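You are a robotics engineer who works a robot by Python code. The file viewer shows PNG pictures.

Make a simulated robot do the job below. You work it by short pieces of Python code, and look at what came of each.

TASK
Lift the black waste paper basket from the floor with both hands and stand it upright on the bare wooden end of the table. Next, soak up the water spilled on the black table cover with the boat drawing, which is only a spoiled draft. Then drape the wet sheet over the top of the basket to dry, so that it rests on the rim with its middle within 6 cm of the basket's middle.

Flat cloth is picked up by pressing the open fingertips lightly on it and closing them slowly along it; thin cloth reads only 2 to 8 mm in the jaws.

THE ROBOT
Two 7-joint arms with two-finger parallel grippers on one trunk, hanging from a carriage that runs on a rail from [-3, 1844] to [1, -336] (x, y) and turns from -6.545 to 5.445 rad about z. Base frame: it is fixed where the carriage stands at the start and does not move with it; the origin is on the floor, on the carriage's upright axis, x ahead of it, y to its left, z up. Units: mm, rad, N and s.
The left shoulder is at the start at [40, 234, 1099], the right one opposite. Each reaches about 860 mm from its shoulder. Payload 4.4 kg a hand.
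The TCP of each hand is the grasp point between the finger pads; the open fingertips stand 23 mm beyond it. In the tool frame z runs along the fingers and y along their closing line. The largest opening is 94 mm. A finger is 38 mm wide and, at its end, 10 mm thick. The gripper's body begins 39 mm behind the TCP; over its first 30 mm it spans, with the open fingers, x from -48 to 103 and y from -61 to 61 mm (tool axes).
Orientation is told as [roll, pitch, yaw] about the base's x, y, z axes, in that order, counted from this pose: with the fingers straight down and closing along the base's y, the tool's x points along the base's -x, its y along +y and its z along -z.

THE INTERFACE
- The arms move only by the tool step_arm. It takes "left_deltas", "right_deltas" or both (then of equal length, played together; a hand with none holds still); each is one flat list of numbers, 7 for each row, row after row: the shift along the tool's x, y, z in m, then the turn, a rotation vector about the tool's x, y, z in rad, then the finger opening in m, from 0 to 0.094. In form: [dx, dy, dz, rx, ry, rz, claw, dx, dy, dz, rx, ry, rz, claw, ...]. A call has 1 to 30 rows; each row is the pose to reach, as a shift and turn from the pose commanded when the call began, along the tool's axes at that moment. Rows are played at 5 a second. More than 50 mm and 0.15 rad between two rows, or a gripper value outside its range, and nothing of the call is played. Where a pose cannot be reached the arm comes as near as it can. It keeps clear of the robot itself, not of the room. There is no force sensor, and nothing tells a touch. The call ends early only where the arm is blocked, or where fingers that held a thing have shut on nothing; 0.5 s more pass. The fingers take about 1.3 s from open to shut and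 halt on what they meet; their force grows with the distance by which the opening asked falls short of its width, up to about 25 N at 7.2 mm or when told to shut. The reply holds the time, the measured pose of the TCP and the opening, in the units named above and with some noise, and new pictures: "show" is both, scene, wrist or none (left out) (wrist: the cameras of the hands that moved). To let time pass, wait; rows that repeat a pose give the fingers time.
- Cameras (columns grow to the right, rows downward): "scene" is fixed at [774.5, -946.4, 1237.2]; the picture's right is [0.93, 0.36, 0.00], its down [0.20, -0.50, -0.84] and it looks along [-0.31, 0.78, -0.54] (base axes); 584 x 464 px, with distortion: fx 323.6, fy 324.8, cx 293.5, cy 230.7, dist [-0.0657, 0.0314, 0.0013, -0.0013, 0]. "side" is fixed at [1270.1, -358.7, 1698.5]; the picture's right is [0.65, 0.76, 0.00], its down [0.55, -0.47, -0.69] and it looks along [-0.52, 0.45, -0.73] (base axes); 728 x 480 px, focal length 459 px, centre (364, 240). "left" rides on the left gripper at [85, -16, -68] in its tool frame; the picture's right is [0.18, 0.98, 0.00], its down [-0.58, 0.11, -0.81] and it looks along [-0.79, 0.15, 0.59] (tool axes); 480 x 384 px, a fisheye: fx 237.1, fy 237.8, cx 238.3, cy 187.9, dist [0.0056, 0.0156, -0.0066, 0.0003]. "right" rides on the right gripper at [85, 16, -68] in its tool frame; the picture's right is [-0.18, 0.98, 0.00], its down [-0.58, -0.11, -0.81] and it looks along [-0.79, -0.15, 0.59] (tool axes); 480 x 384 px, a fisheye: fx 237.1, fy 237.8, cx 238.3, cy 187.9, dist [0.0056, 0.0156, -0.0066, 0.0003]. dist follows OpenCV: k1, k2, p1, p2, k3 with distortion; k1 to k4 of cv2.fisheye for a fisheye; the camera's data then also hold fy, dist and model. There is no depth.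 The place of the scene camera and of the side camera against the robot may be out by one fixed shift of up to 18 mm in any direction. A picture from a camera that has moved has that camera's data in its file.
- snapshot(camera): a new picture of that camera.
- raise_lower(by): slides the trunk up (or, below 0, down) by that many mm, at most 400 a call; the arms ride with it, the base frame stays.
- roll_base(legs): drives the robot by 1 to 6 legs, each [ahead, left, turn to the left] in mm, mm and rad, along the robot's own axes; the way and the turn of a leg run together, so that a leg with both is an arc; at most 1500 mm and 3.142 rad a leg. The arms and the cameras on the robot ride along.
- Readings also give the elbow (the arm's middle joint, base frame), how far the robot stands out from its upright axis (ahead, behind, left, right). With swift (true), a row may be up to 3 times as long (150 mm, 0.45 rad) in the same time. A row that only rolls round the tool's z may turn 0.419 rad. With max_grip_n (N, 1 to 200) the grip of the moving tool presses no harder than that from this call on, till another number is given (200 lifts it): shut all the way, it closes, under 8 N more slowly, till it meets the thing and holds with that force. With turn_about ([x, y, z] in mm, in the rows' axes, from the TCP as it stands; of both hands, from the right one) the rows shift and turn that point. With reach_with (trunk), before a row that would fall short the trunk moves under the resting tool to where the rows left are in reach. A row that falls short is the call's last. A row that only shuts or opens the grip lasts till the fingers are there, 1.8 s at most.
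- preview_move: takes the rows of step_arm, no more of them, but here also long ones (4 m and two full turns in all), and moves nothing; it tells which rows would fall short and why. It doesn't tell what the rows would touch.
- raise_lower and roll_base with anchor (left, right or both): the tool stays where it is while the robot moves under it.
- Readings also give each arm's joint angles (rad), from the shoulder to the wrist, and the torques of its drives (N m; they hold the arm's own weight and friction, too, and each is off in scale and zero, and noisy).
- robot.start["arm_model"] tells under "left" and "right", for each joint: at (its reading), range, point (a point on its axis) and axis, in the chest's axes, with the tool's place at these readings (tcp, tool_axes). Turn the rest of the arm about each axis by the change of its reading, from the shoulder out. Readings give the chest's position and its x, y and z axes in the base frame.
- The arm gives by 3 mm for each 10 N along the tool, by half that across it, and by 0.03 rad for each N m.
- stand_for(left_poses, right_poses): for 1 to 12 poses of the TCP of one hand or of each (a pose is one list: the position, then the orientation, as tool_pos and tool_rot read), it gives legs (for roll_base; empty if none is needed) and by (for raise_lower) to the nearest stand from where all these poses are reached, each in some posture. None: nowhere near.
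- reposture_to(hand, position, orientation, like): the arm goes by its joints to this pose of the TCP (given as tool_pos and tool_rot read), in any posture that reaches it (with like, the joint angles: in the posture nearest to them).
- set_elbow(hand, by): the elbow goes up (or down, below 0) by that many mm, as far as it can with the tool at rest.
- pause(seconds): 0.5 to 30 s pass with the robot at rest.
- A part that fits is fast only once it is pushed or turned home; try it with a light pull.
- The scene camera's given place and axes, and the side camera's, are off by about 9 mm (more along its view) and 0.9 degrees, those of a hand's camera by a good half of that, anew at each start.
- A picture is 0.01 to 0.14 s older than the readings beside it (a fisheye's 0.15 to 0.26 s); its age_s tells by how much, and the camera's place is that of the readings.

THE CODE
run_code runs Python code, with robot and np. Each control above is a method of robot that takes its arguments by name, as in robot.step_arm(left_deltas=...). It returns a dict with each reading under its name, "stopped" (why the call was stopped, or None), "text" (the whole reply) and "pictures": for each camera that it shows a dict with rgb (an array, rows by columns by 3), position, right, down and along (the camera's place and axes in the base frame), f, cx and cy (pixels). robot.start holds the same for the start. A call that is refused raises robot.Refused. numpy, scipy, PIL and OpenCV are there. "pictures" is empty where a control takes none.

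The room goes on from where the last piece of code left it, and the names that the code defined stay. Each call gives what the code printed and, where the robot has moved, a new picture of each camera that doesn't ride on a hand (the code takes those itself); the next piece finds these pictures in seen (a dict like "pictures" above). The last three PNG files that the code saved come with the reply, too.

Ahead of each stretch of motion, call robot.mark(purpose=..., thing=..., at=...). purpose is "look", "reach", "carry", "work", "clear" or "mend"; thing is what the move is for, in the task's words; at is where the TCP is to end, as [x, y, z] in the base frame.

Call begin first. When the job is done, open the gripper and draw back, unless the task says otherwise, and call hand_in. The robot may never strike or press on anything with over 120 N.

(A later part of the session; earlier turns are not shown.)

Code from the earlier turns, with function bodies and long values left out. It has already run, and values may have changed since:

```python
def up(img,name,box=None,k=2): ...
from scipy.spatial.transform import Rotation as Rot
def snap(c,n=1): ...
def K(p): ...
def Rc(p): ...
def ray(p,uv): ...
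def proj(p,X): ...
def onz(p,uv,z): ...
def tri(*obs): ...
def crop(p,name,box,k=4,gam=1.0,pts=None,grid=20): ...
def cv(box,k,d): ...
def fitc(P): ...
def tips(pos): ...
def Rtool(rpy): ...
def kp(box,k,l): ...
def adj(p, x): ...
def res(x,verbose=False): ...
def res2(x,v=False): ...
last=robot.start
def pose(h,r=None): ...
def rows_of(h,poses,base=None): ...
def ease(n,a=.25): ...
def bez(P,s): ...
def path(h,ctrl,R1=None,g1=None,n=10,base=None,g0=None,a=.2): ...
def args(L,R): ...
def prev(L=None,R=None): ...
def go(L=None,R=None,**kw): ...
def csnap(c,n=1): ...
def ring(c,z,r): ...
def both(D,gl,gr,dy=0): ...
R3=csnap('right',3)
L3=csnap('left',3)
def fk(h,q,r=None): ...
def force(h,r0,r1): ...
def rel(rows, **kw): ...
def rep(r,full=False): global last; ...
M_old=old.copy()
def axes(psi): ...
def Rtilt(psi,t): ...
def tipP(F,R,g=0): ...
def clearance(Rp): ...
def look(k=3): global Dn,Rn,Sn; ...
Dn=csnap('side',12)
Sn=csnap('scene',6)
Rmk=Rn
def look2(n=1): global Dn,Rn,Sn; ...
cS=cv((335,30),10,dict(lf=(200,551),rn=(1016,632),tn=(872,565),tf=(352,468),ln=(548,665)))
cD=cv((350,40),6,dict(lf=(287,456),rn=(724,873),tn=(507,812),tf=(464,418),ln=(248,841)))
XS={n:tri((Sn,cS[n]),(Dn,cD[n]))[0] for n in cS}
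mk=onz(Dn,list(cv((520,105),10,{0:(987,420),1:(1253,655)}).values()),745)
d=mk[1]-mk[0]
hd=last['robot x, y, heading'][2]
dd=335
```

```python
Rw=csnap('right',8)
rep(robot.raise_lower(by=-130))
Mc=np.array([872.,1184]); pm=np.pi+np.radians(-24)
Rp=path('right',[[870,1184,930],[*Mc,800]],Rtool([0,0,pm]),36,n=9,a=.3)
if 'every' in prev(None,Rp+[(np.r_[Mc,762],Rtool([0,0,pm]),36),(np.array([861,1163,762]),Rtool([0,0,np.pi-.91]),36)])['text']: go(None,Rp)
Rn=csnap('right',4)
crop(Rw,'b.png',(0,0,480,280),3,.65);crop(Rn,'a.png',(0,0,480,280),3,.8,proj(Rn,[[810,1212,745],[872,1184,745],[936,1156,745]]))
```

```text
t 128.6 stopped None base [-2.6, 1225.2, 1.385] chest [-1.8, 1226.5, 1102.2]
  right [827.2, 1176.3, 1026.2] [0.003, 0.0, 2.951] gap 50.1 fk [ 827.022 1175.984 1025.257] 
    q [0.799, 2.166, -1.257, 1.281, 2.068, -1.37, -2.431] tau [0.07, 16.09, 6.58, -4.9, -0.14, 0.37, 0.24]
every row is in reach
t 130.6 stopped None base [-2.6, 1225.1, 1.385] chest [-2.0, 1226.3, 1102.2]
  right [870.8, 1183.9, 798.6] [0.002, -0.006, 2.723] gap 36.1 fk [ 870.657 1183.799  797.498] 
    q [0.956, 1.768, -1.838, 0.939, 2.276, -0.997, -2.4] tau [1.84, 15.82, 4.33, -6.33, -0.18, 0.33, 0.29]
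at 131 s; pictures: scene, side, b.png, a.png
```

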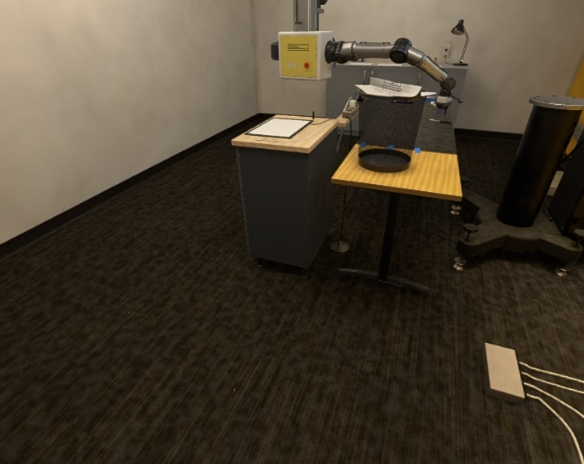

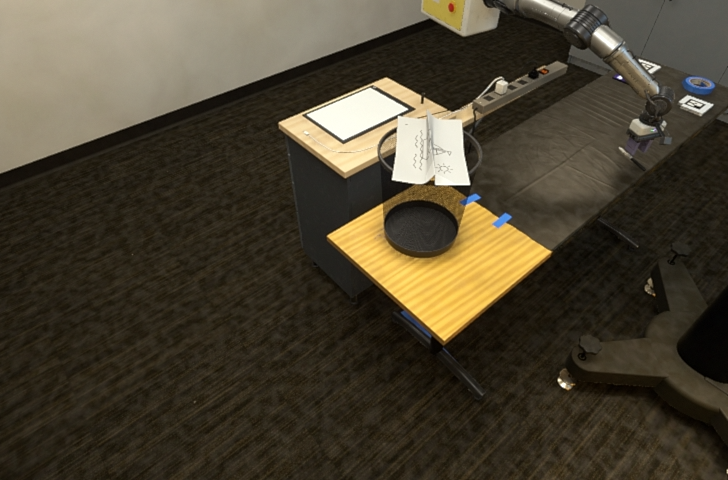

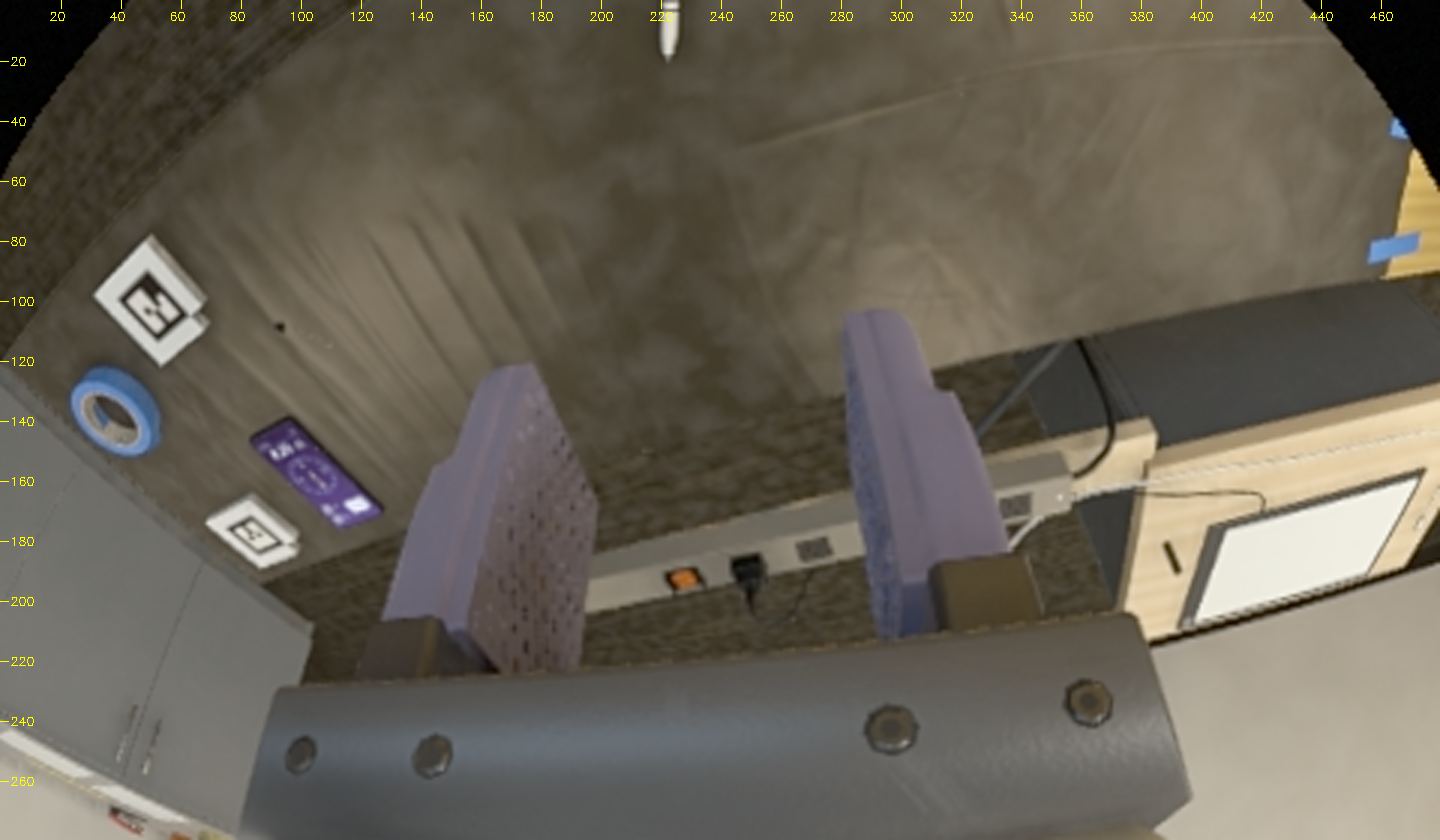

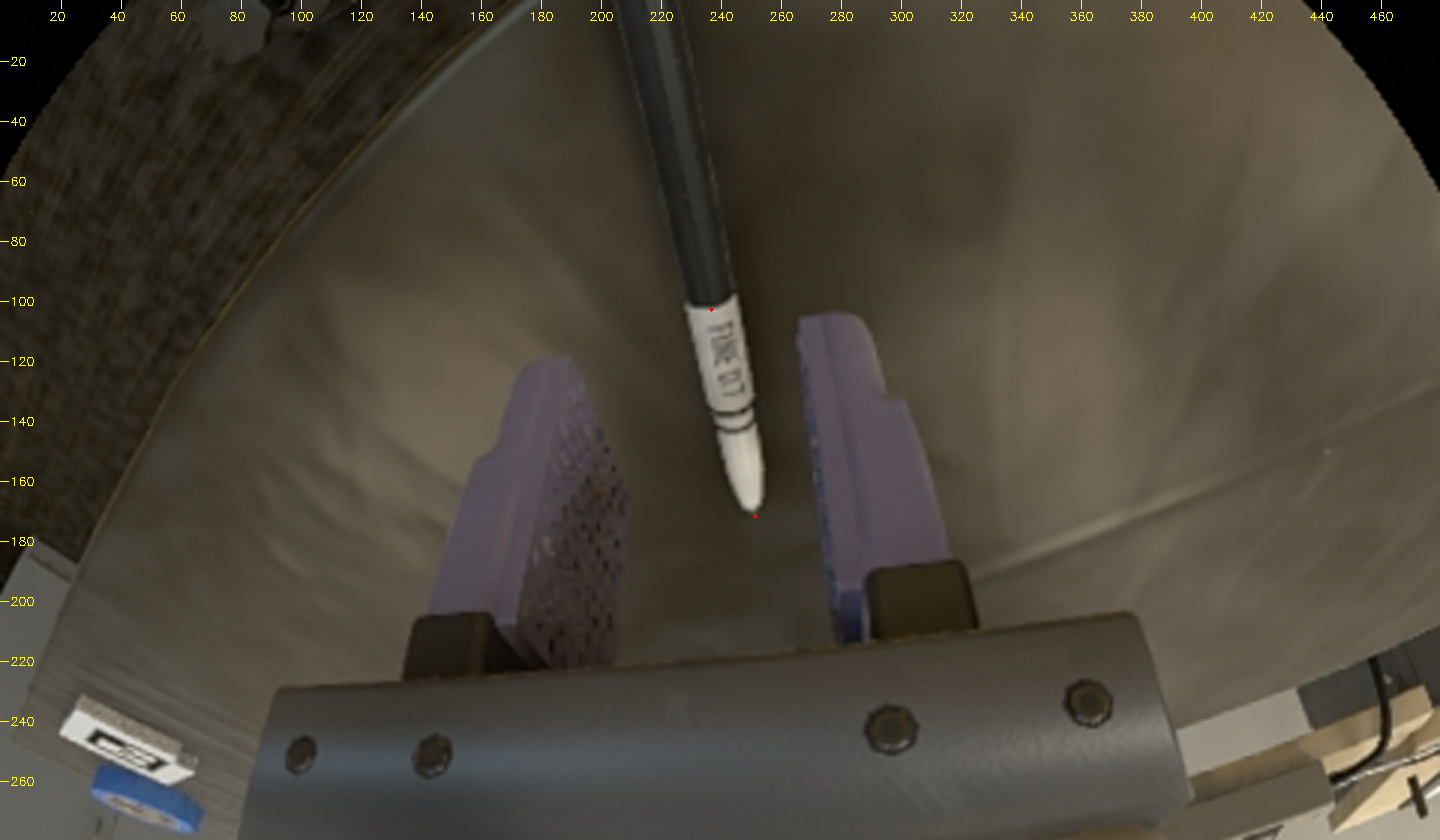

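```python
Mo=(onz(R3,np.array([640,354])/3-.5,746)[0]+onz(L3,np.array([250,299])/3-.5,746)[0])/2; print(Mo,onz(Rn,np.array([712,301])/3-.5,746))
free=last; p0=pose('right')[0]; dz=765-798.2
rel([(.5,0,dz*f,30) for f in (.3,.65,.9,1)]+[(.5,0,dz,0)],max_grip_n=10)
print(force('right',free,last))
Rn=csnap('right',2);crop(Rn,'a.png',(0,0,480,280),3,.8)
```

```text
[ 864.008 1160.755  746.   ] [[ 874.15 1182.34  746.  ]]
t 133.3 stopped None base [-2.6, 1225.1, 1.385] chest [-2.0, 1226.3, 1102.2]
  right [872.1, 1184.3, 764.6] [0.002, -0.004, 2.722] gap 9.7 fk [ 871.978 1183.608  764.836] 
    q [0.963, 1.693, -1.97, 0.866, 2.414, -0.937, -2.473] tau [2.8, 14.77, 3.46, -6.69, -0.13, 0.31, 0.22]
[-2.532 -0.327  3.22 ]
at 133 s; pictures: scene, side, a.png
```

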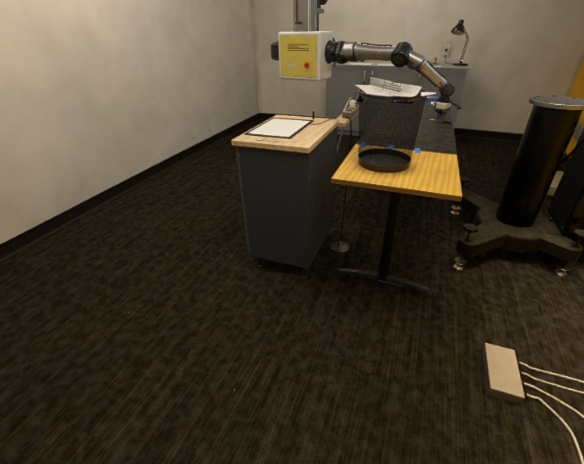

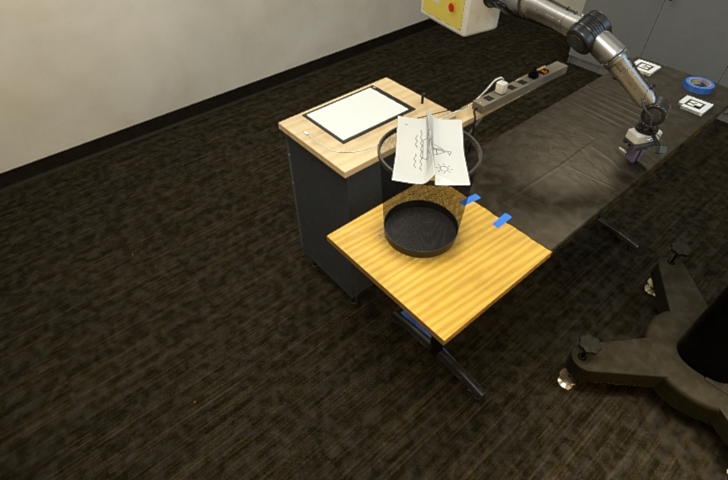

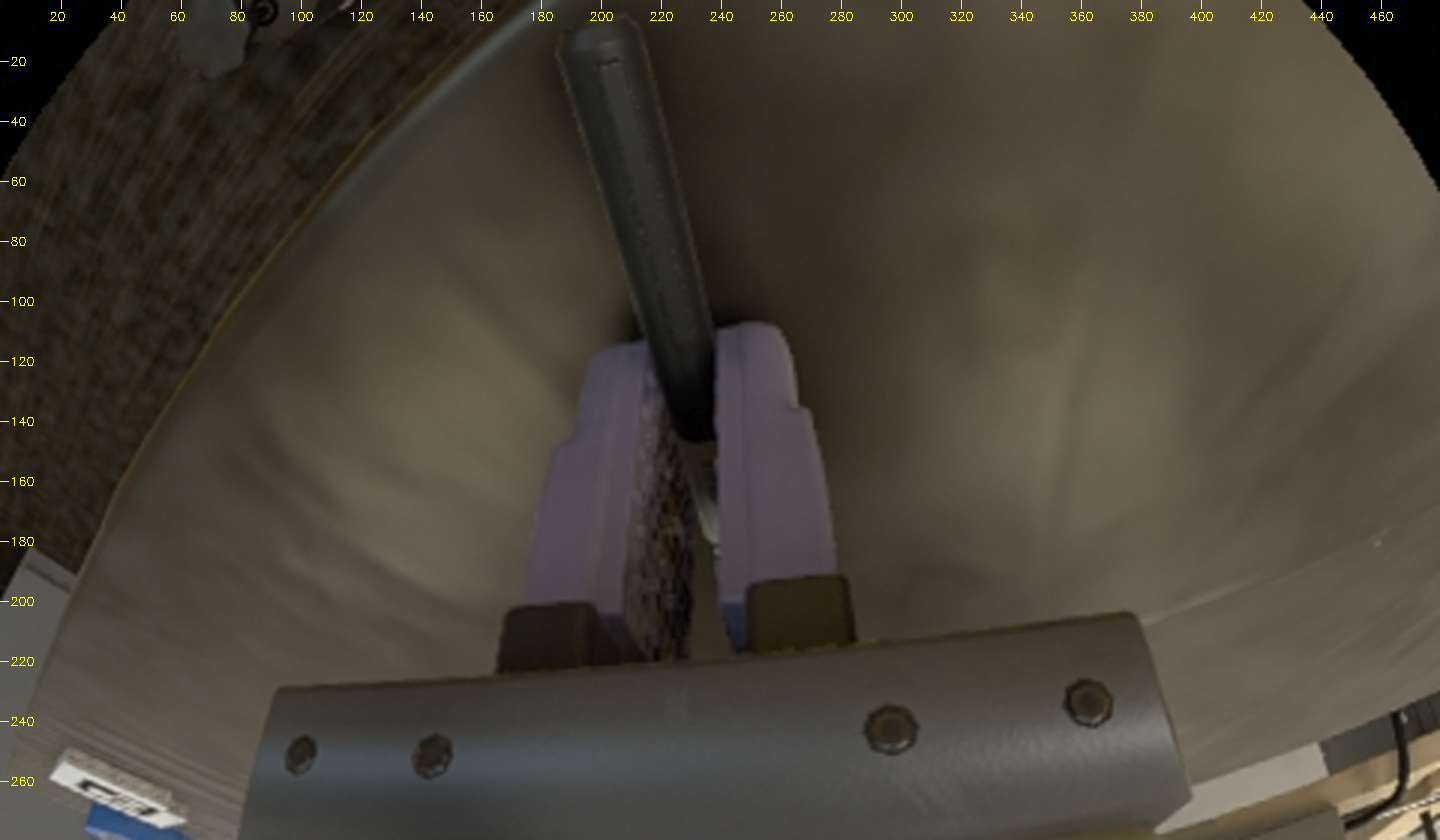

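```python
robot.mark(purpose='mend',thing='marker',at=[862,1163,765])
p0,Ra=pose('right'); dd=np.array([862.5,1162.7,p0[2]])-p0; da=(np.pi+np.radians(-51.7))-2.722
Rp=[(p0+dd*f+[0,0,h],Rot.from_rotvec([0,0,da*f]).as_matrix()@Ra,0) for f,h in [(0,4),(.12,8),(.36,10),(.64,10),(.88,7),(1,3),(1,0)]]
go(None,Rp)
if not last['stopped'] and last['right_finger_gap']>6:
    robot.mark(purpose='clear',thing='marker',at=[760,1180,960])
    p0,Ra=pose('right')
    Rp=[(p0,Ra,30)]+path('right',[p0+[0,0,120],[760,1180,960]],Ra,70,n=9,a=.3)
    go(None,Rp,max_grip_n=200)
Dn=csnap('side',10);Sn=csnap('scene',8);Rn=csnap('right',4)
crop(Dn,'a.png',(320,40,728,350),3,.8,proj(Dn,M_old));crop(Sn,'c.png',(320,55,480,205),7,.8);crop(Dn,'b.png',(350,40,530,210),6,.8)
```

```text
t 135.6 stopped None base [-2.6, 1225.1, 1.385] chest [-2.0, 1226.3, 1102.2]
  right [861.8, 1162.0, 766.1] [0.002, -0.003, 2.242] gap 9.7 fk [ 861.368 1161.579  764.776] 
    q [0.911, 1.742, -1.969, 0.937, 2.452, -0.887, -2.019] tau [1.44, 16.09, 3.31, -6.62, -0.13, 0.32, 0.27]
t 138.5 stopped None base [-2.6, 1225.1, 1.385] chest [-1.0, 1225.6, 1102.0]
  right [761.5, 1180.3, 957.3] [0.002, -0.001, 2.242] gap 69.5 fk [ 761.855 1179.615  957.492] 
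    q [0.684, 2.274, -1.426, 1.627, 2.161, -1.023, -1.628] tau [-0.52, 16.14, 5.87, -6.12, -0.04, 0.2, 0.22]
at 139 s; pictures: scene, side, a.png, c.png, b.png
```

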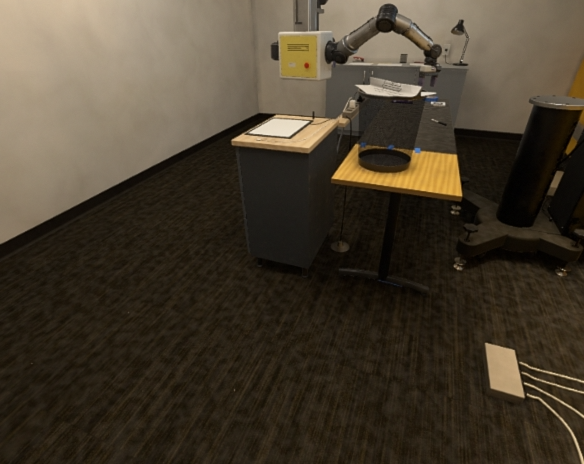

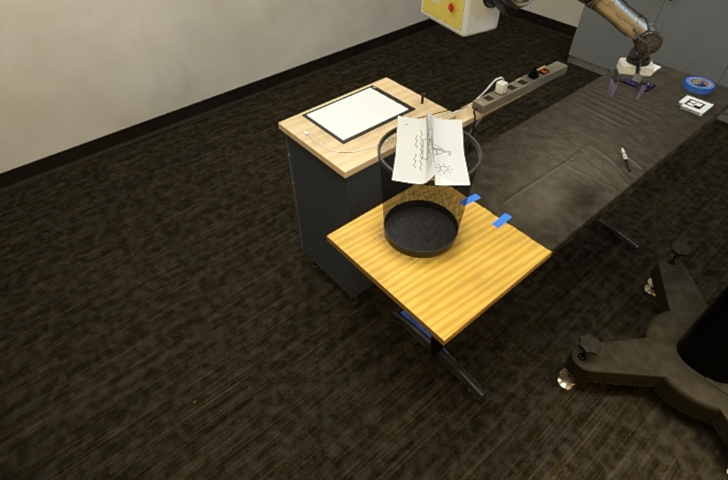

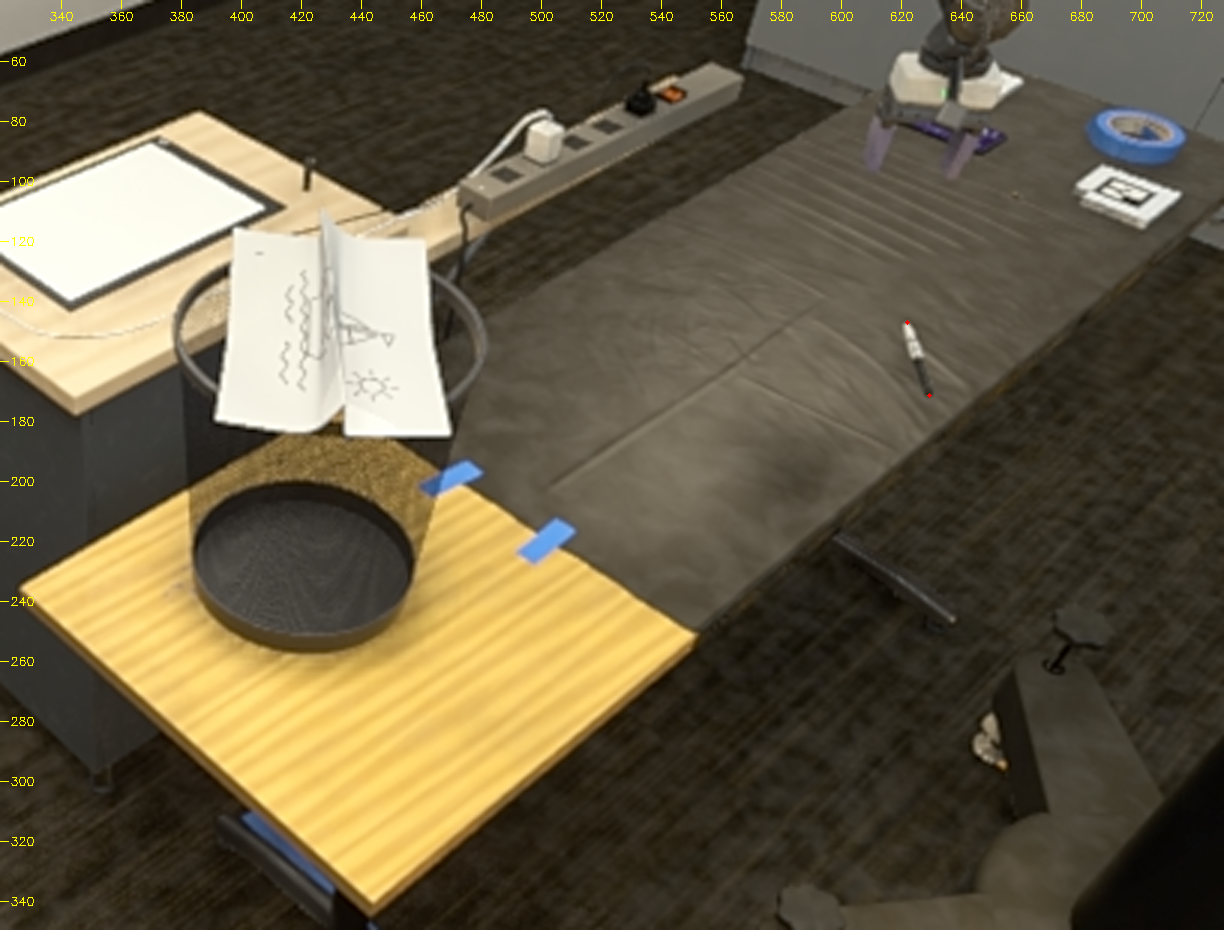

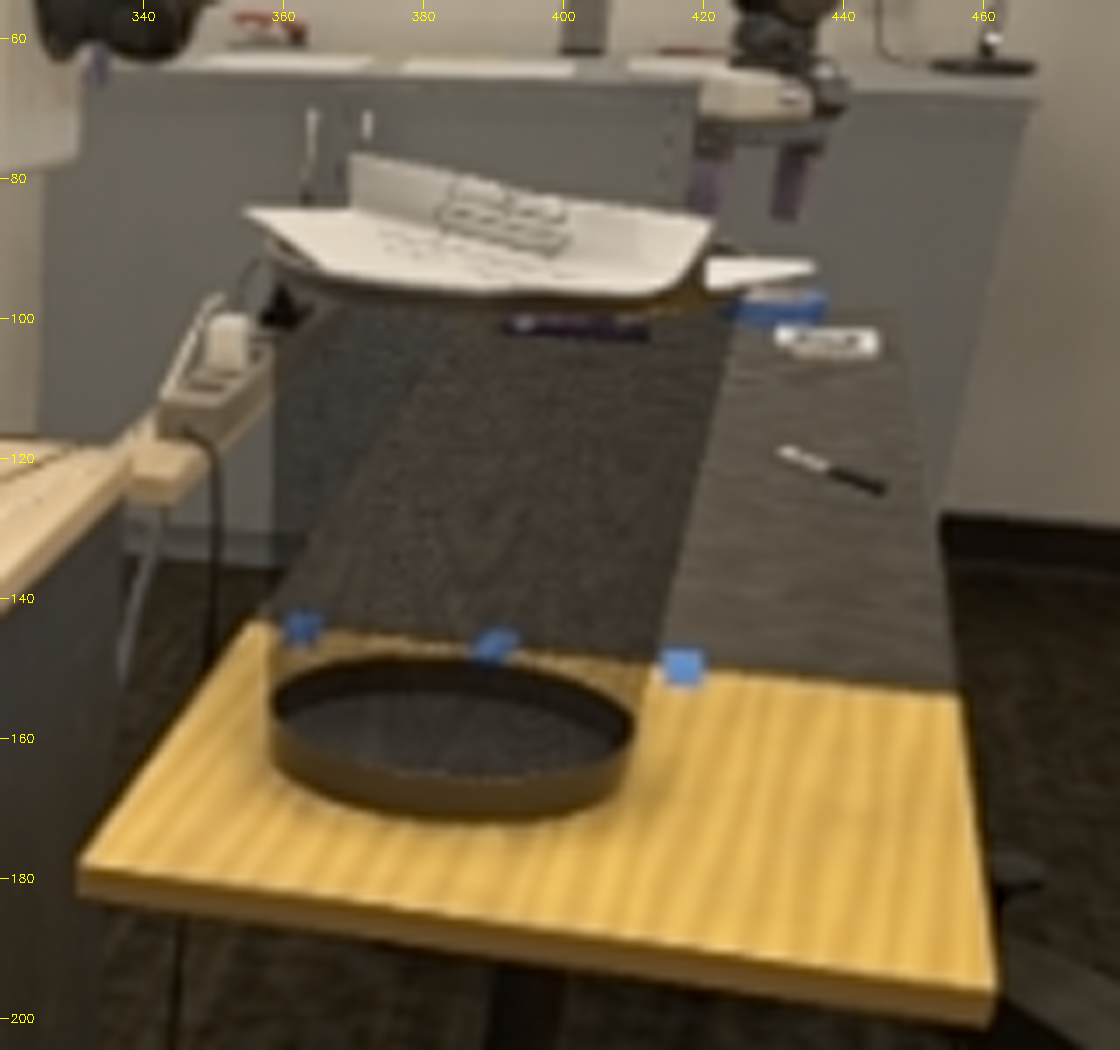

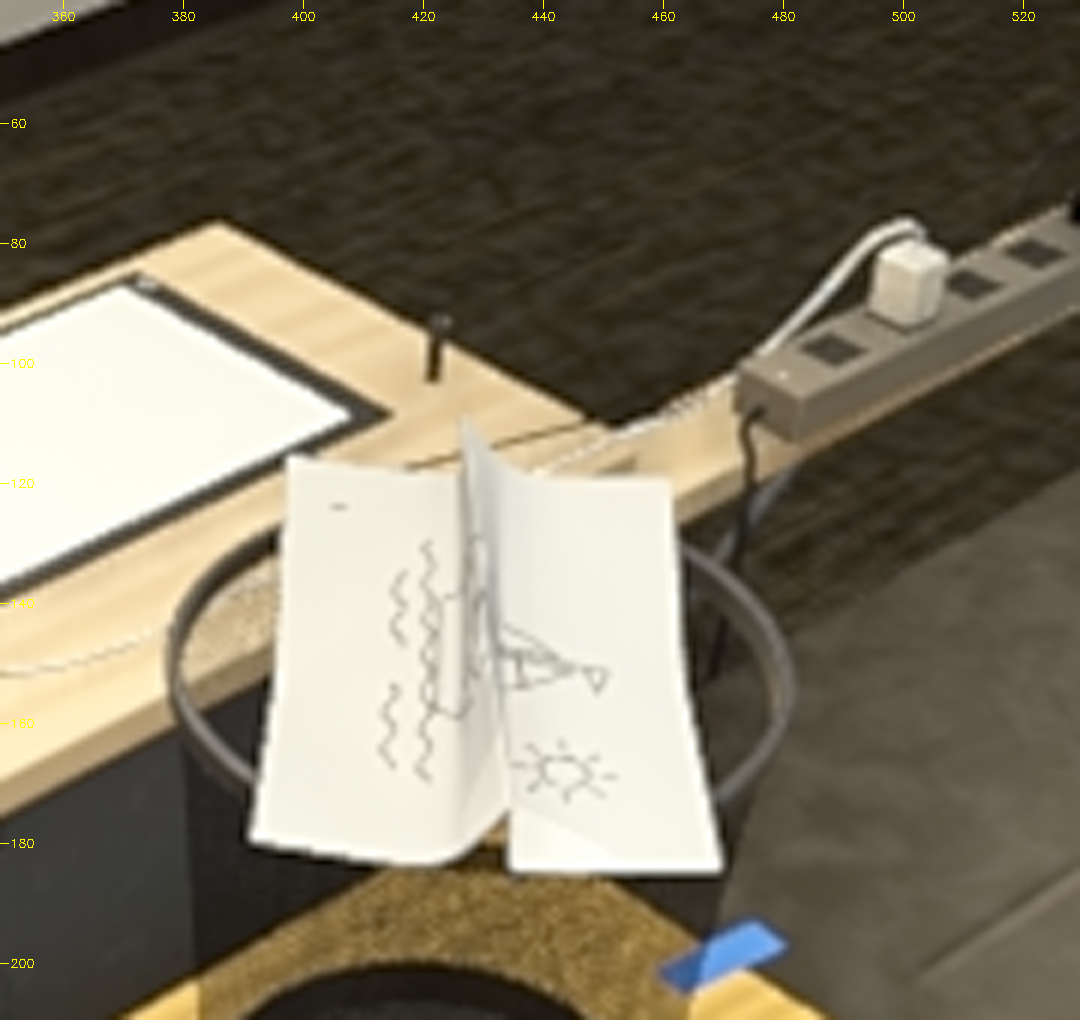

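Request:
hand_in()

```text
Handed in.
```

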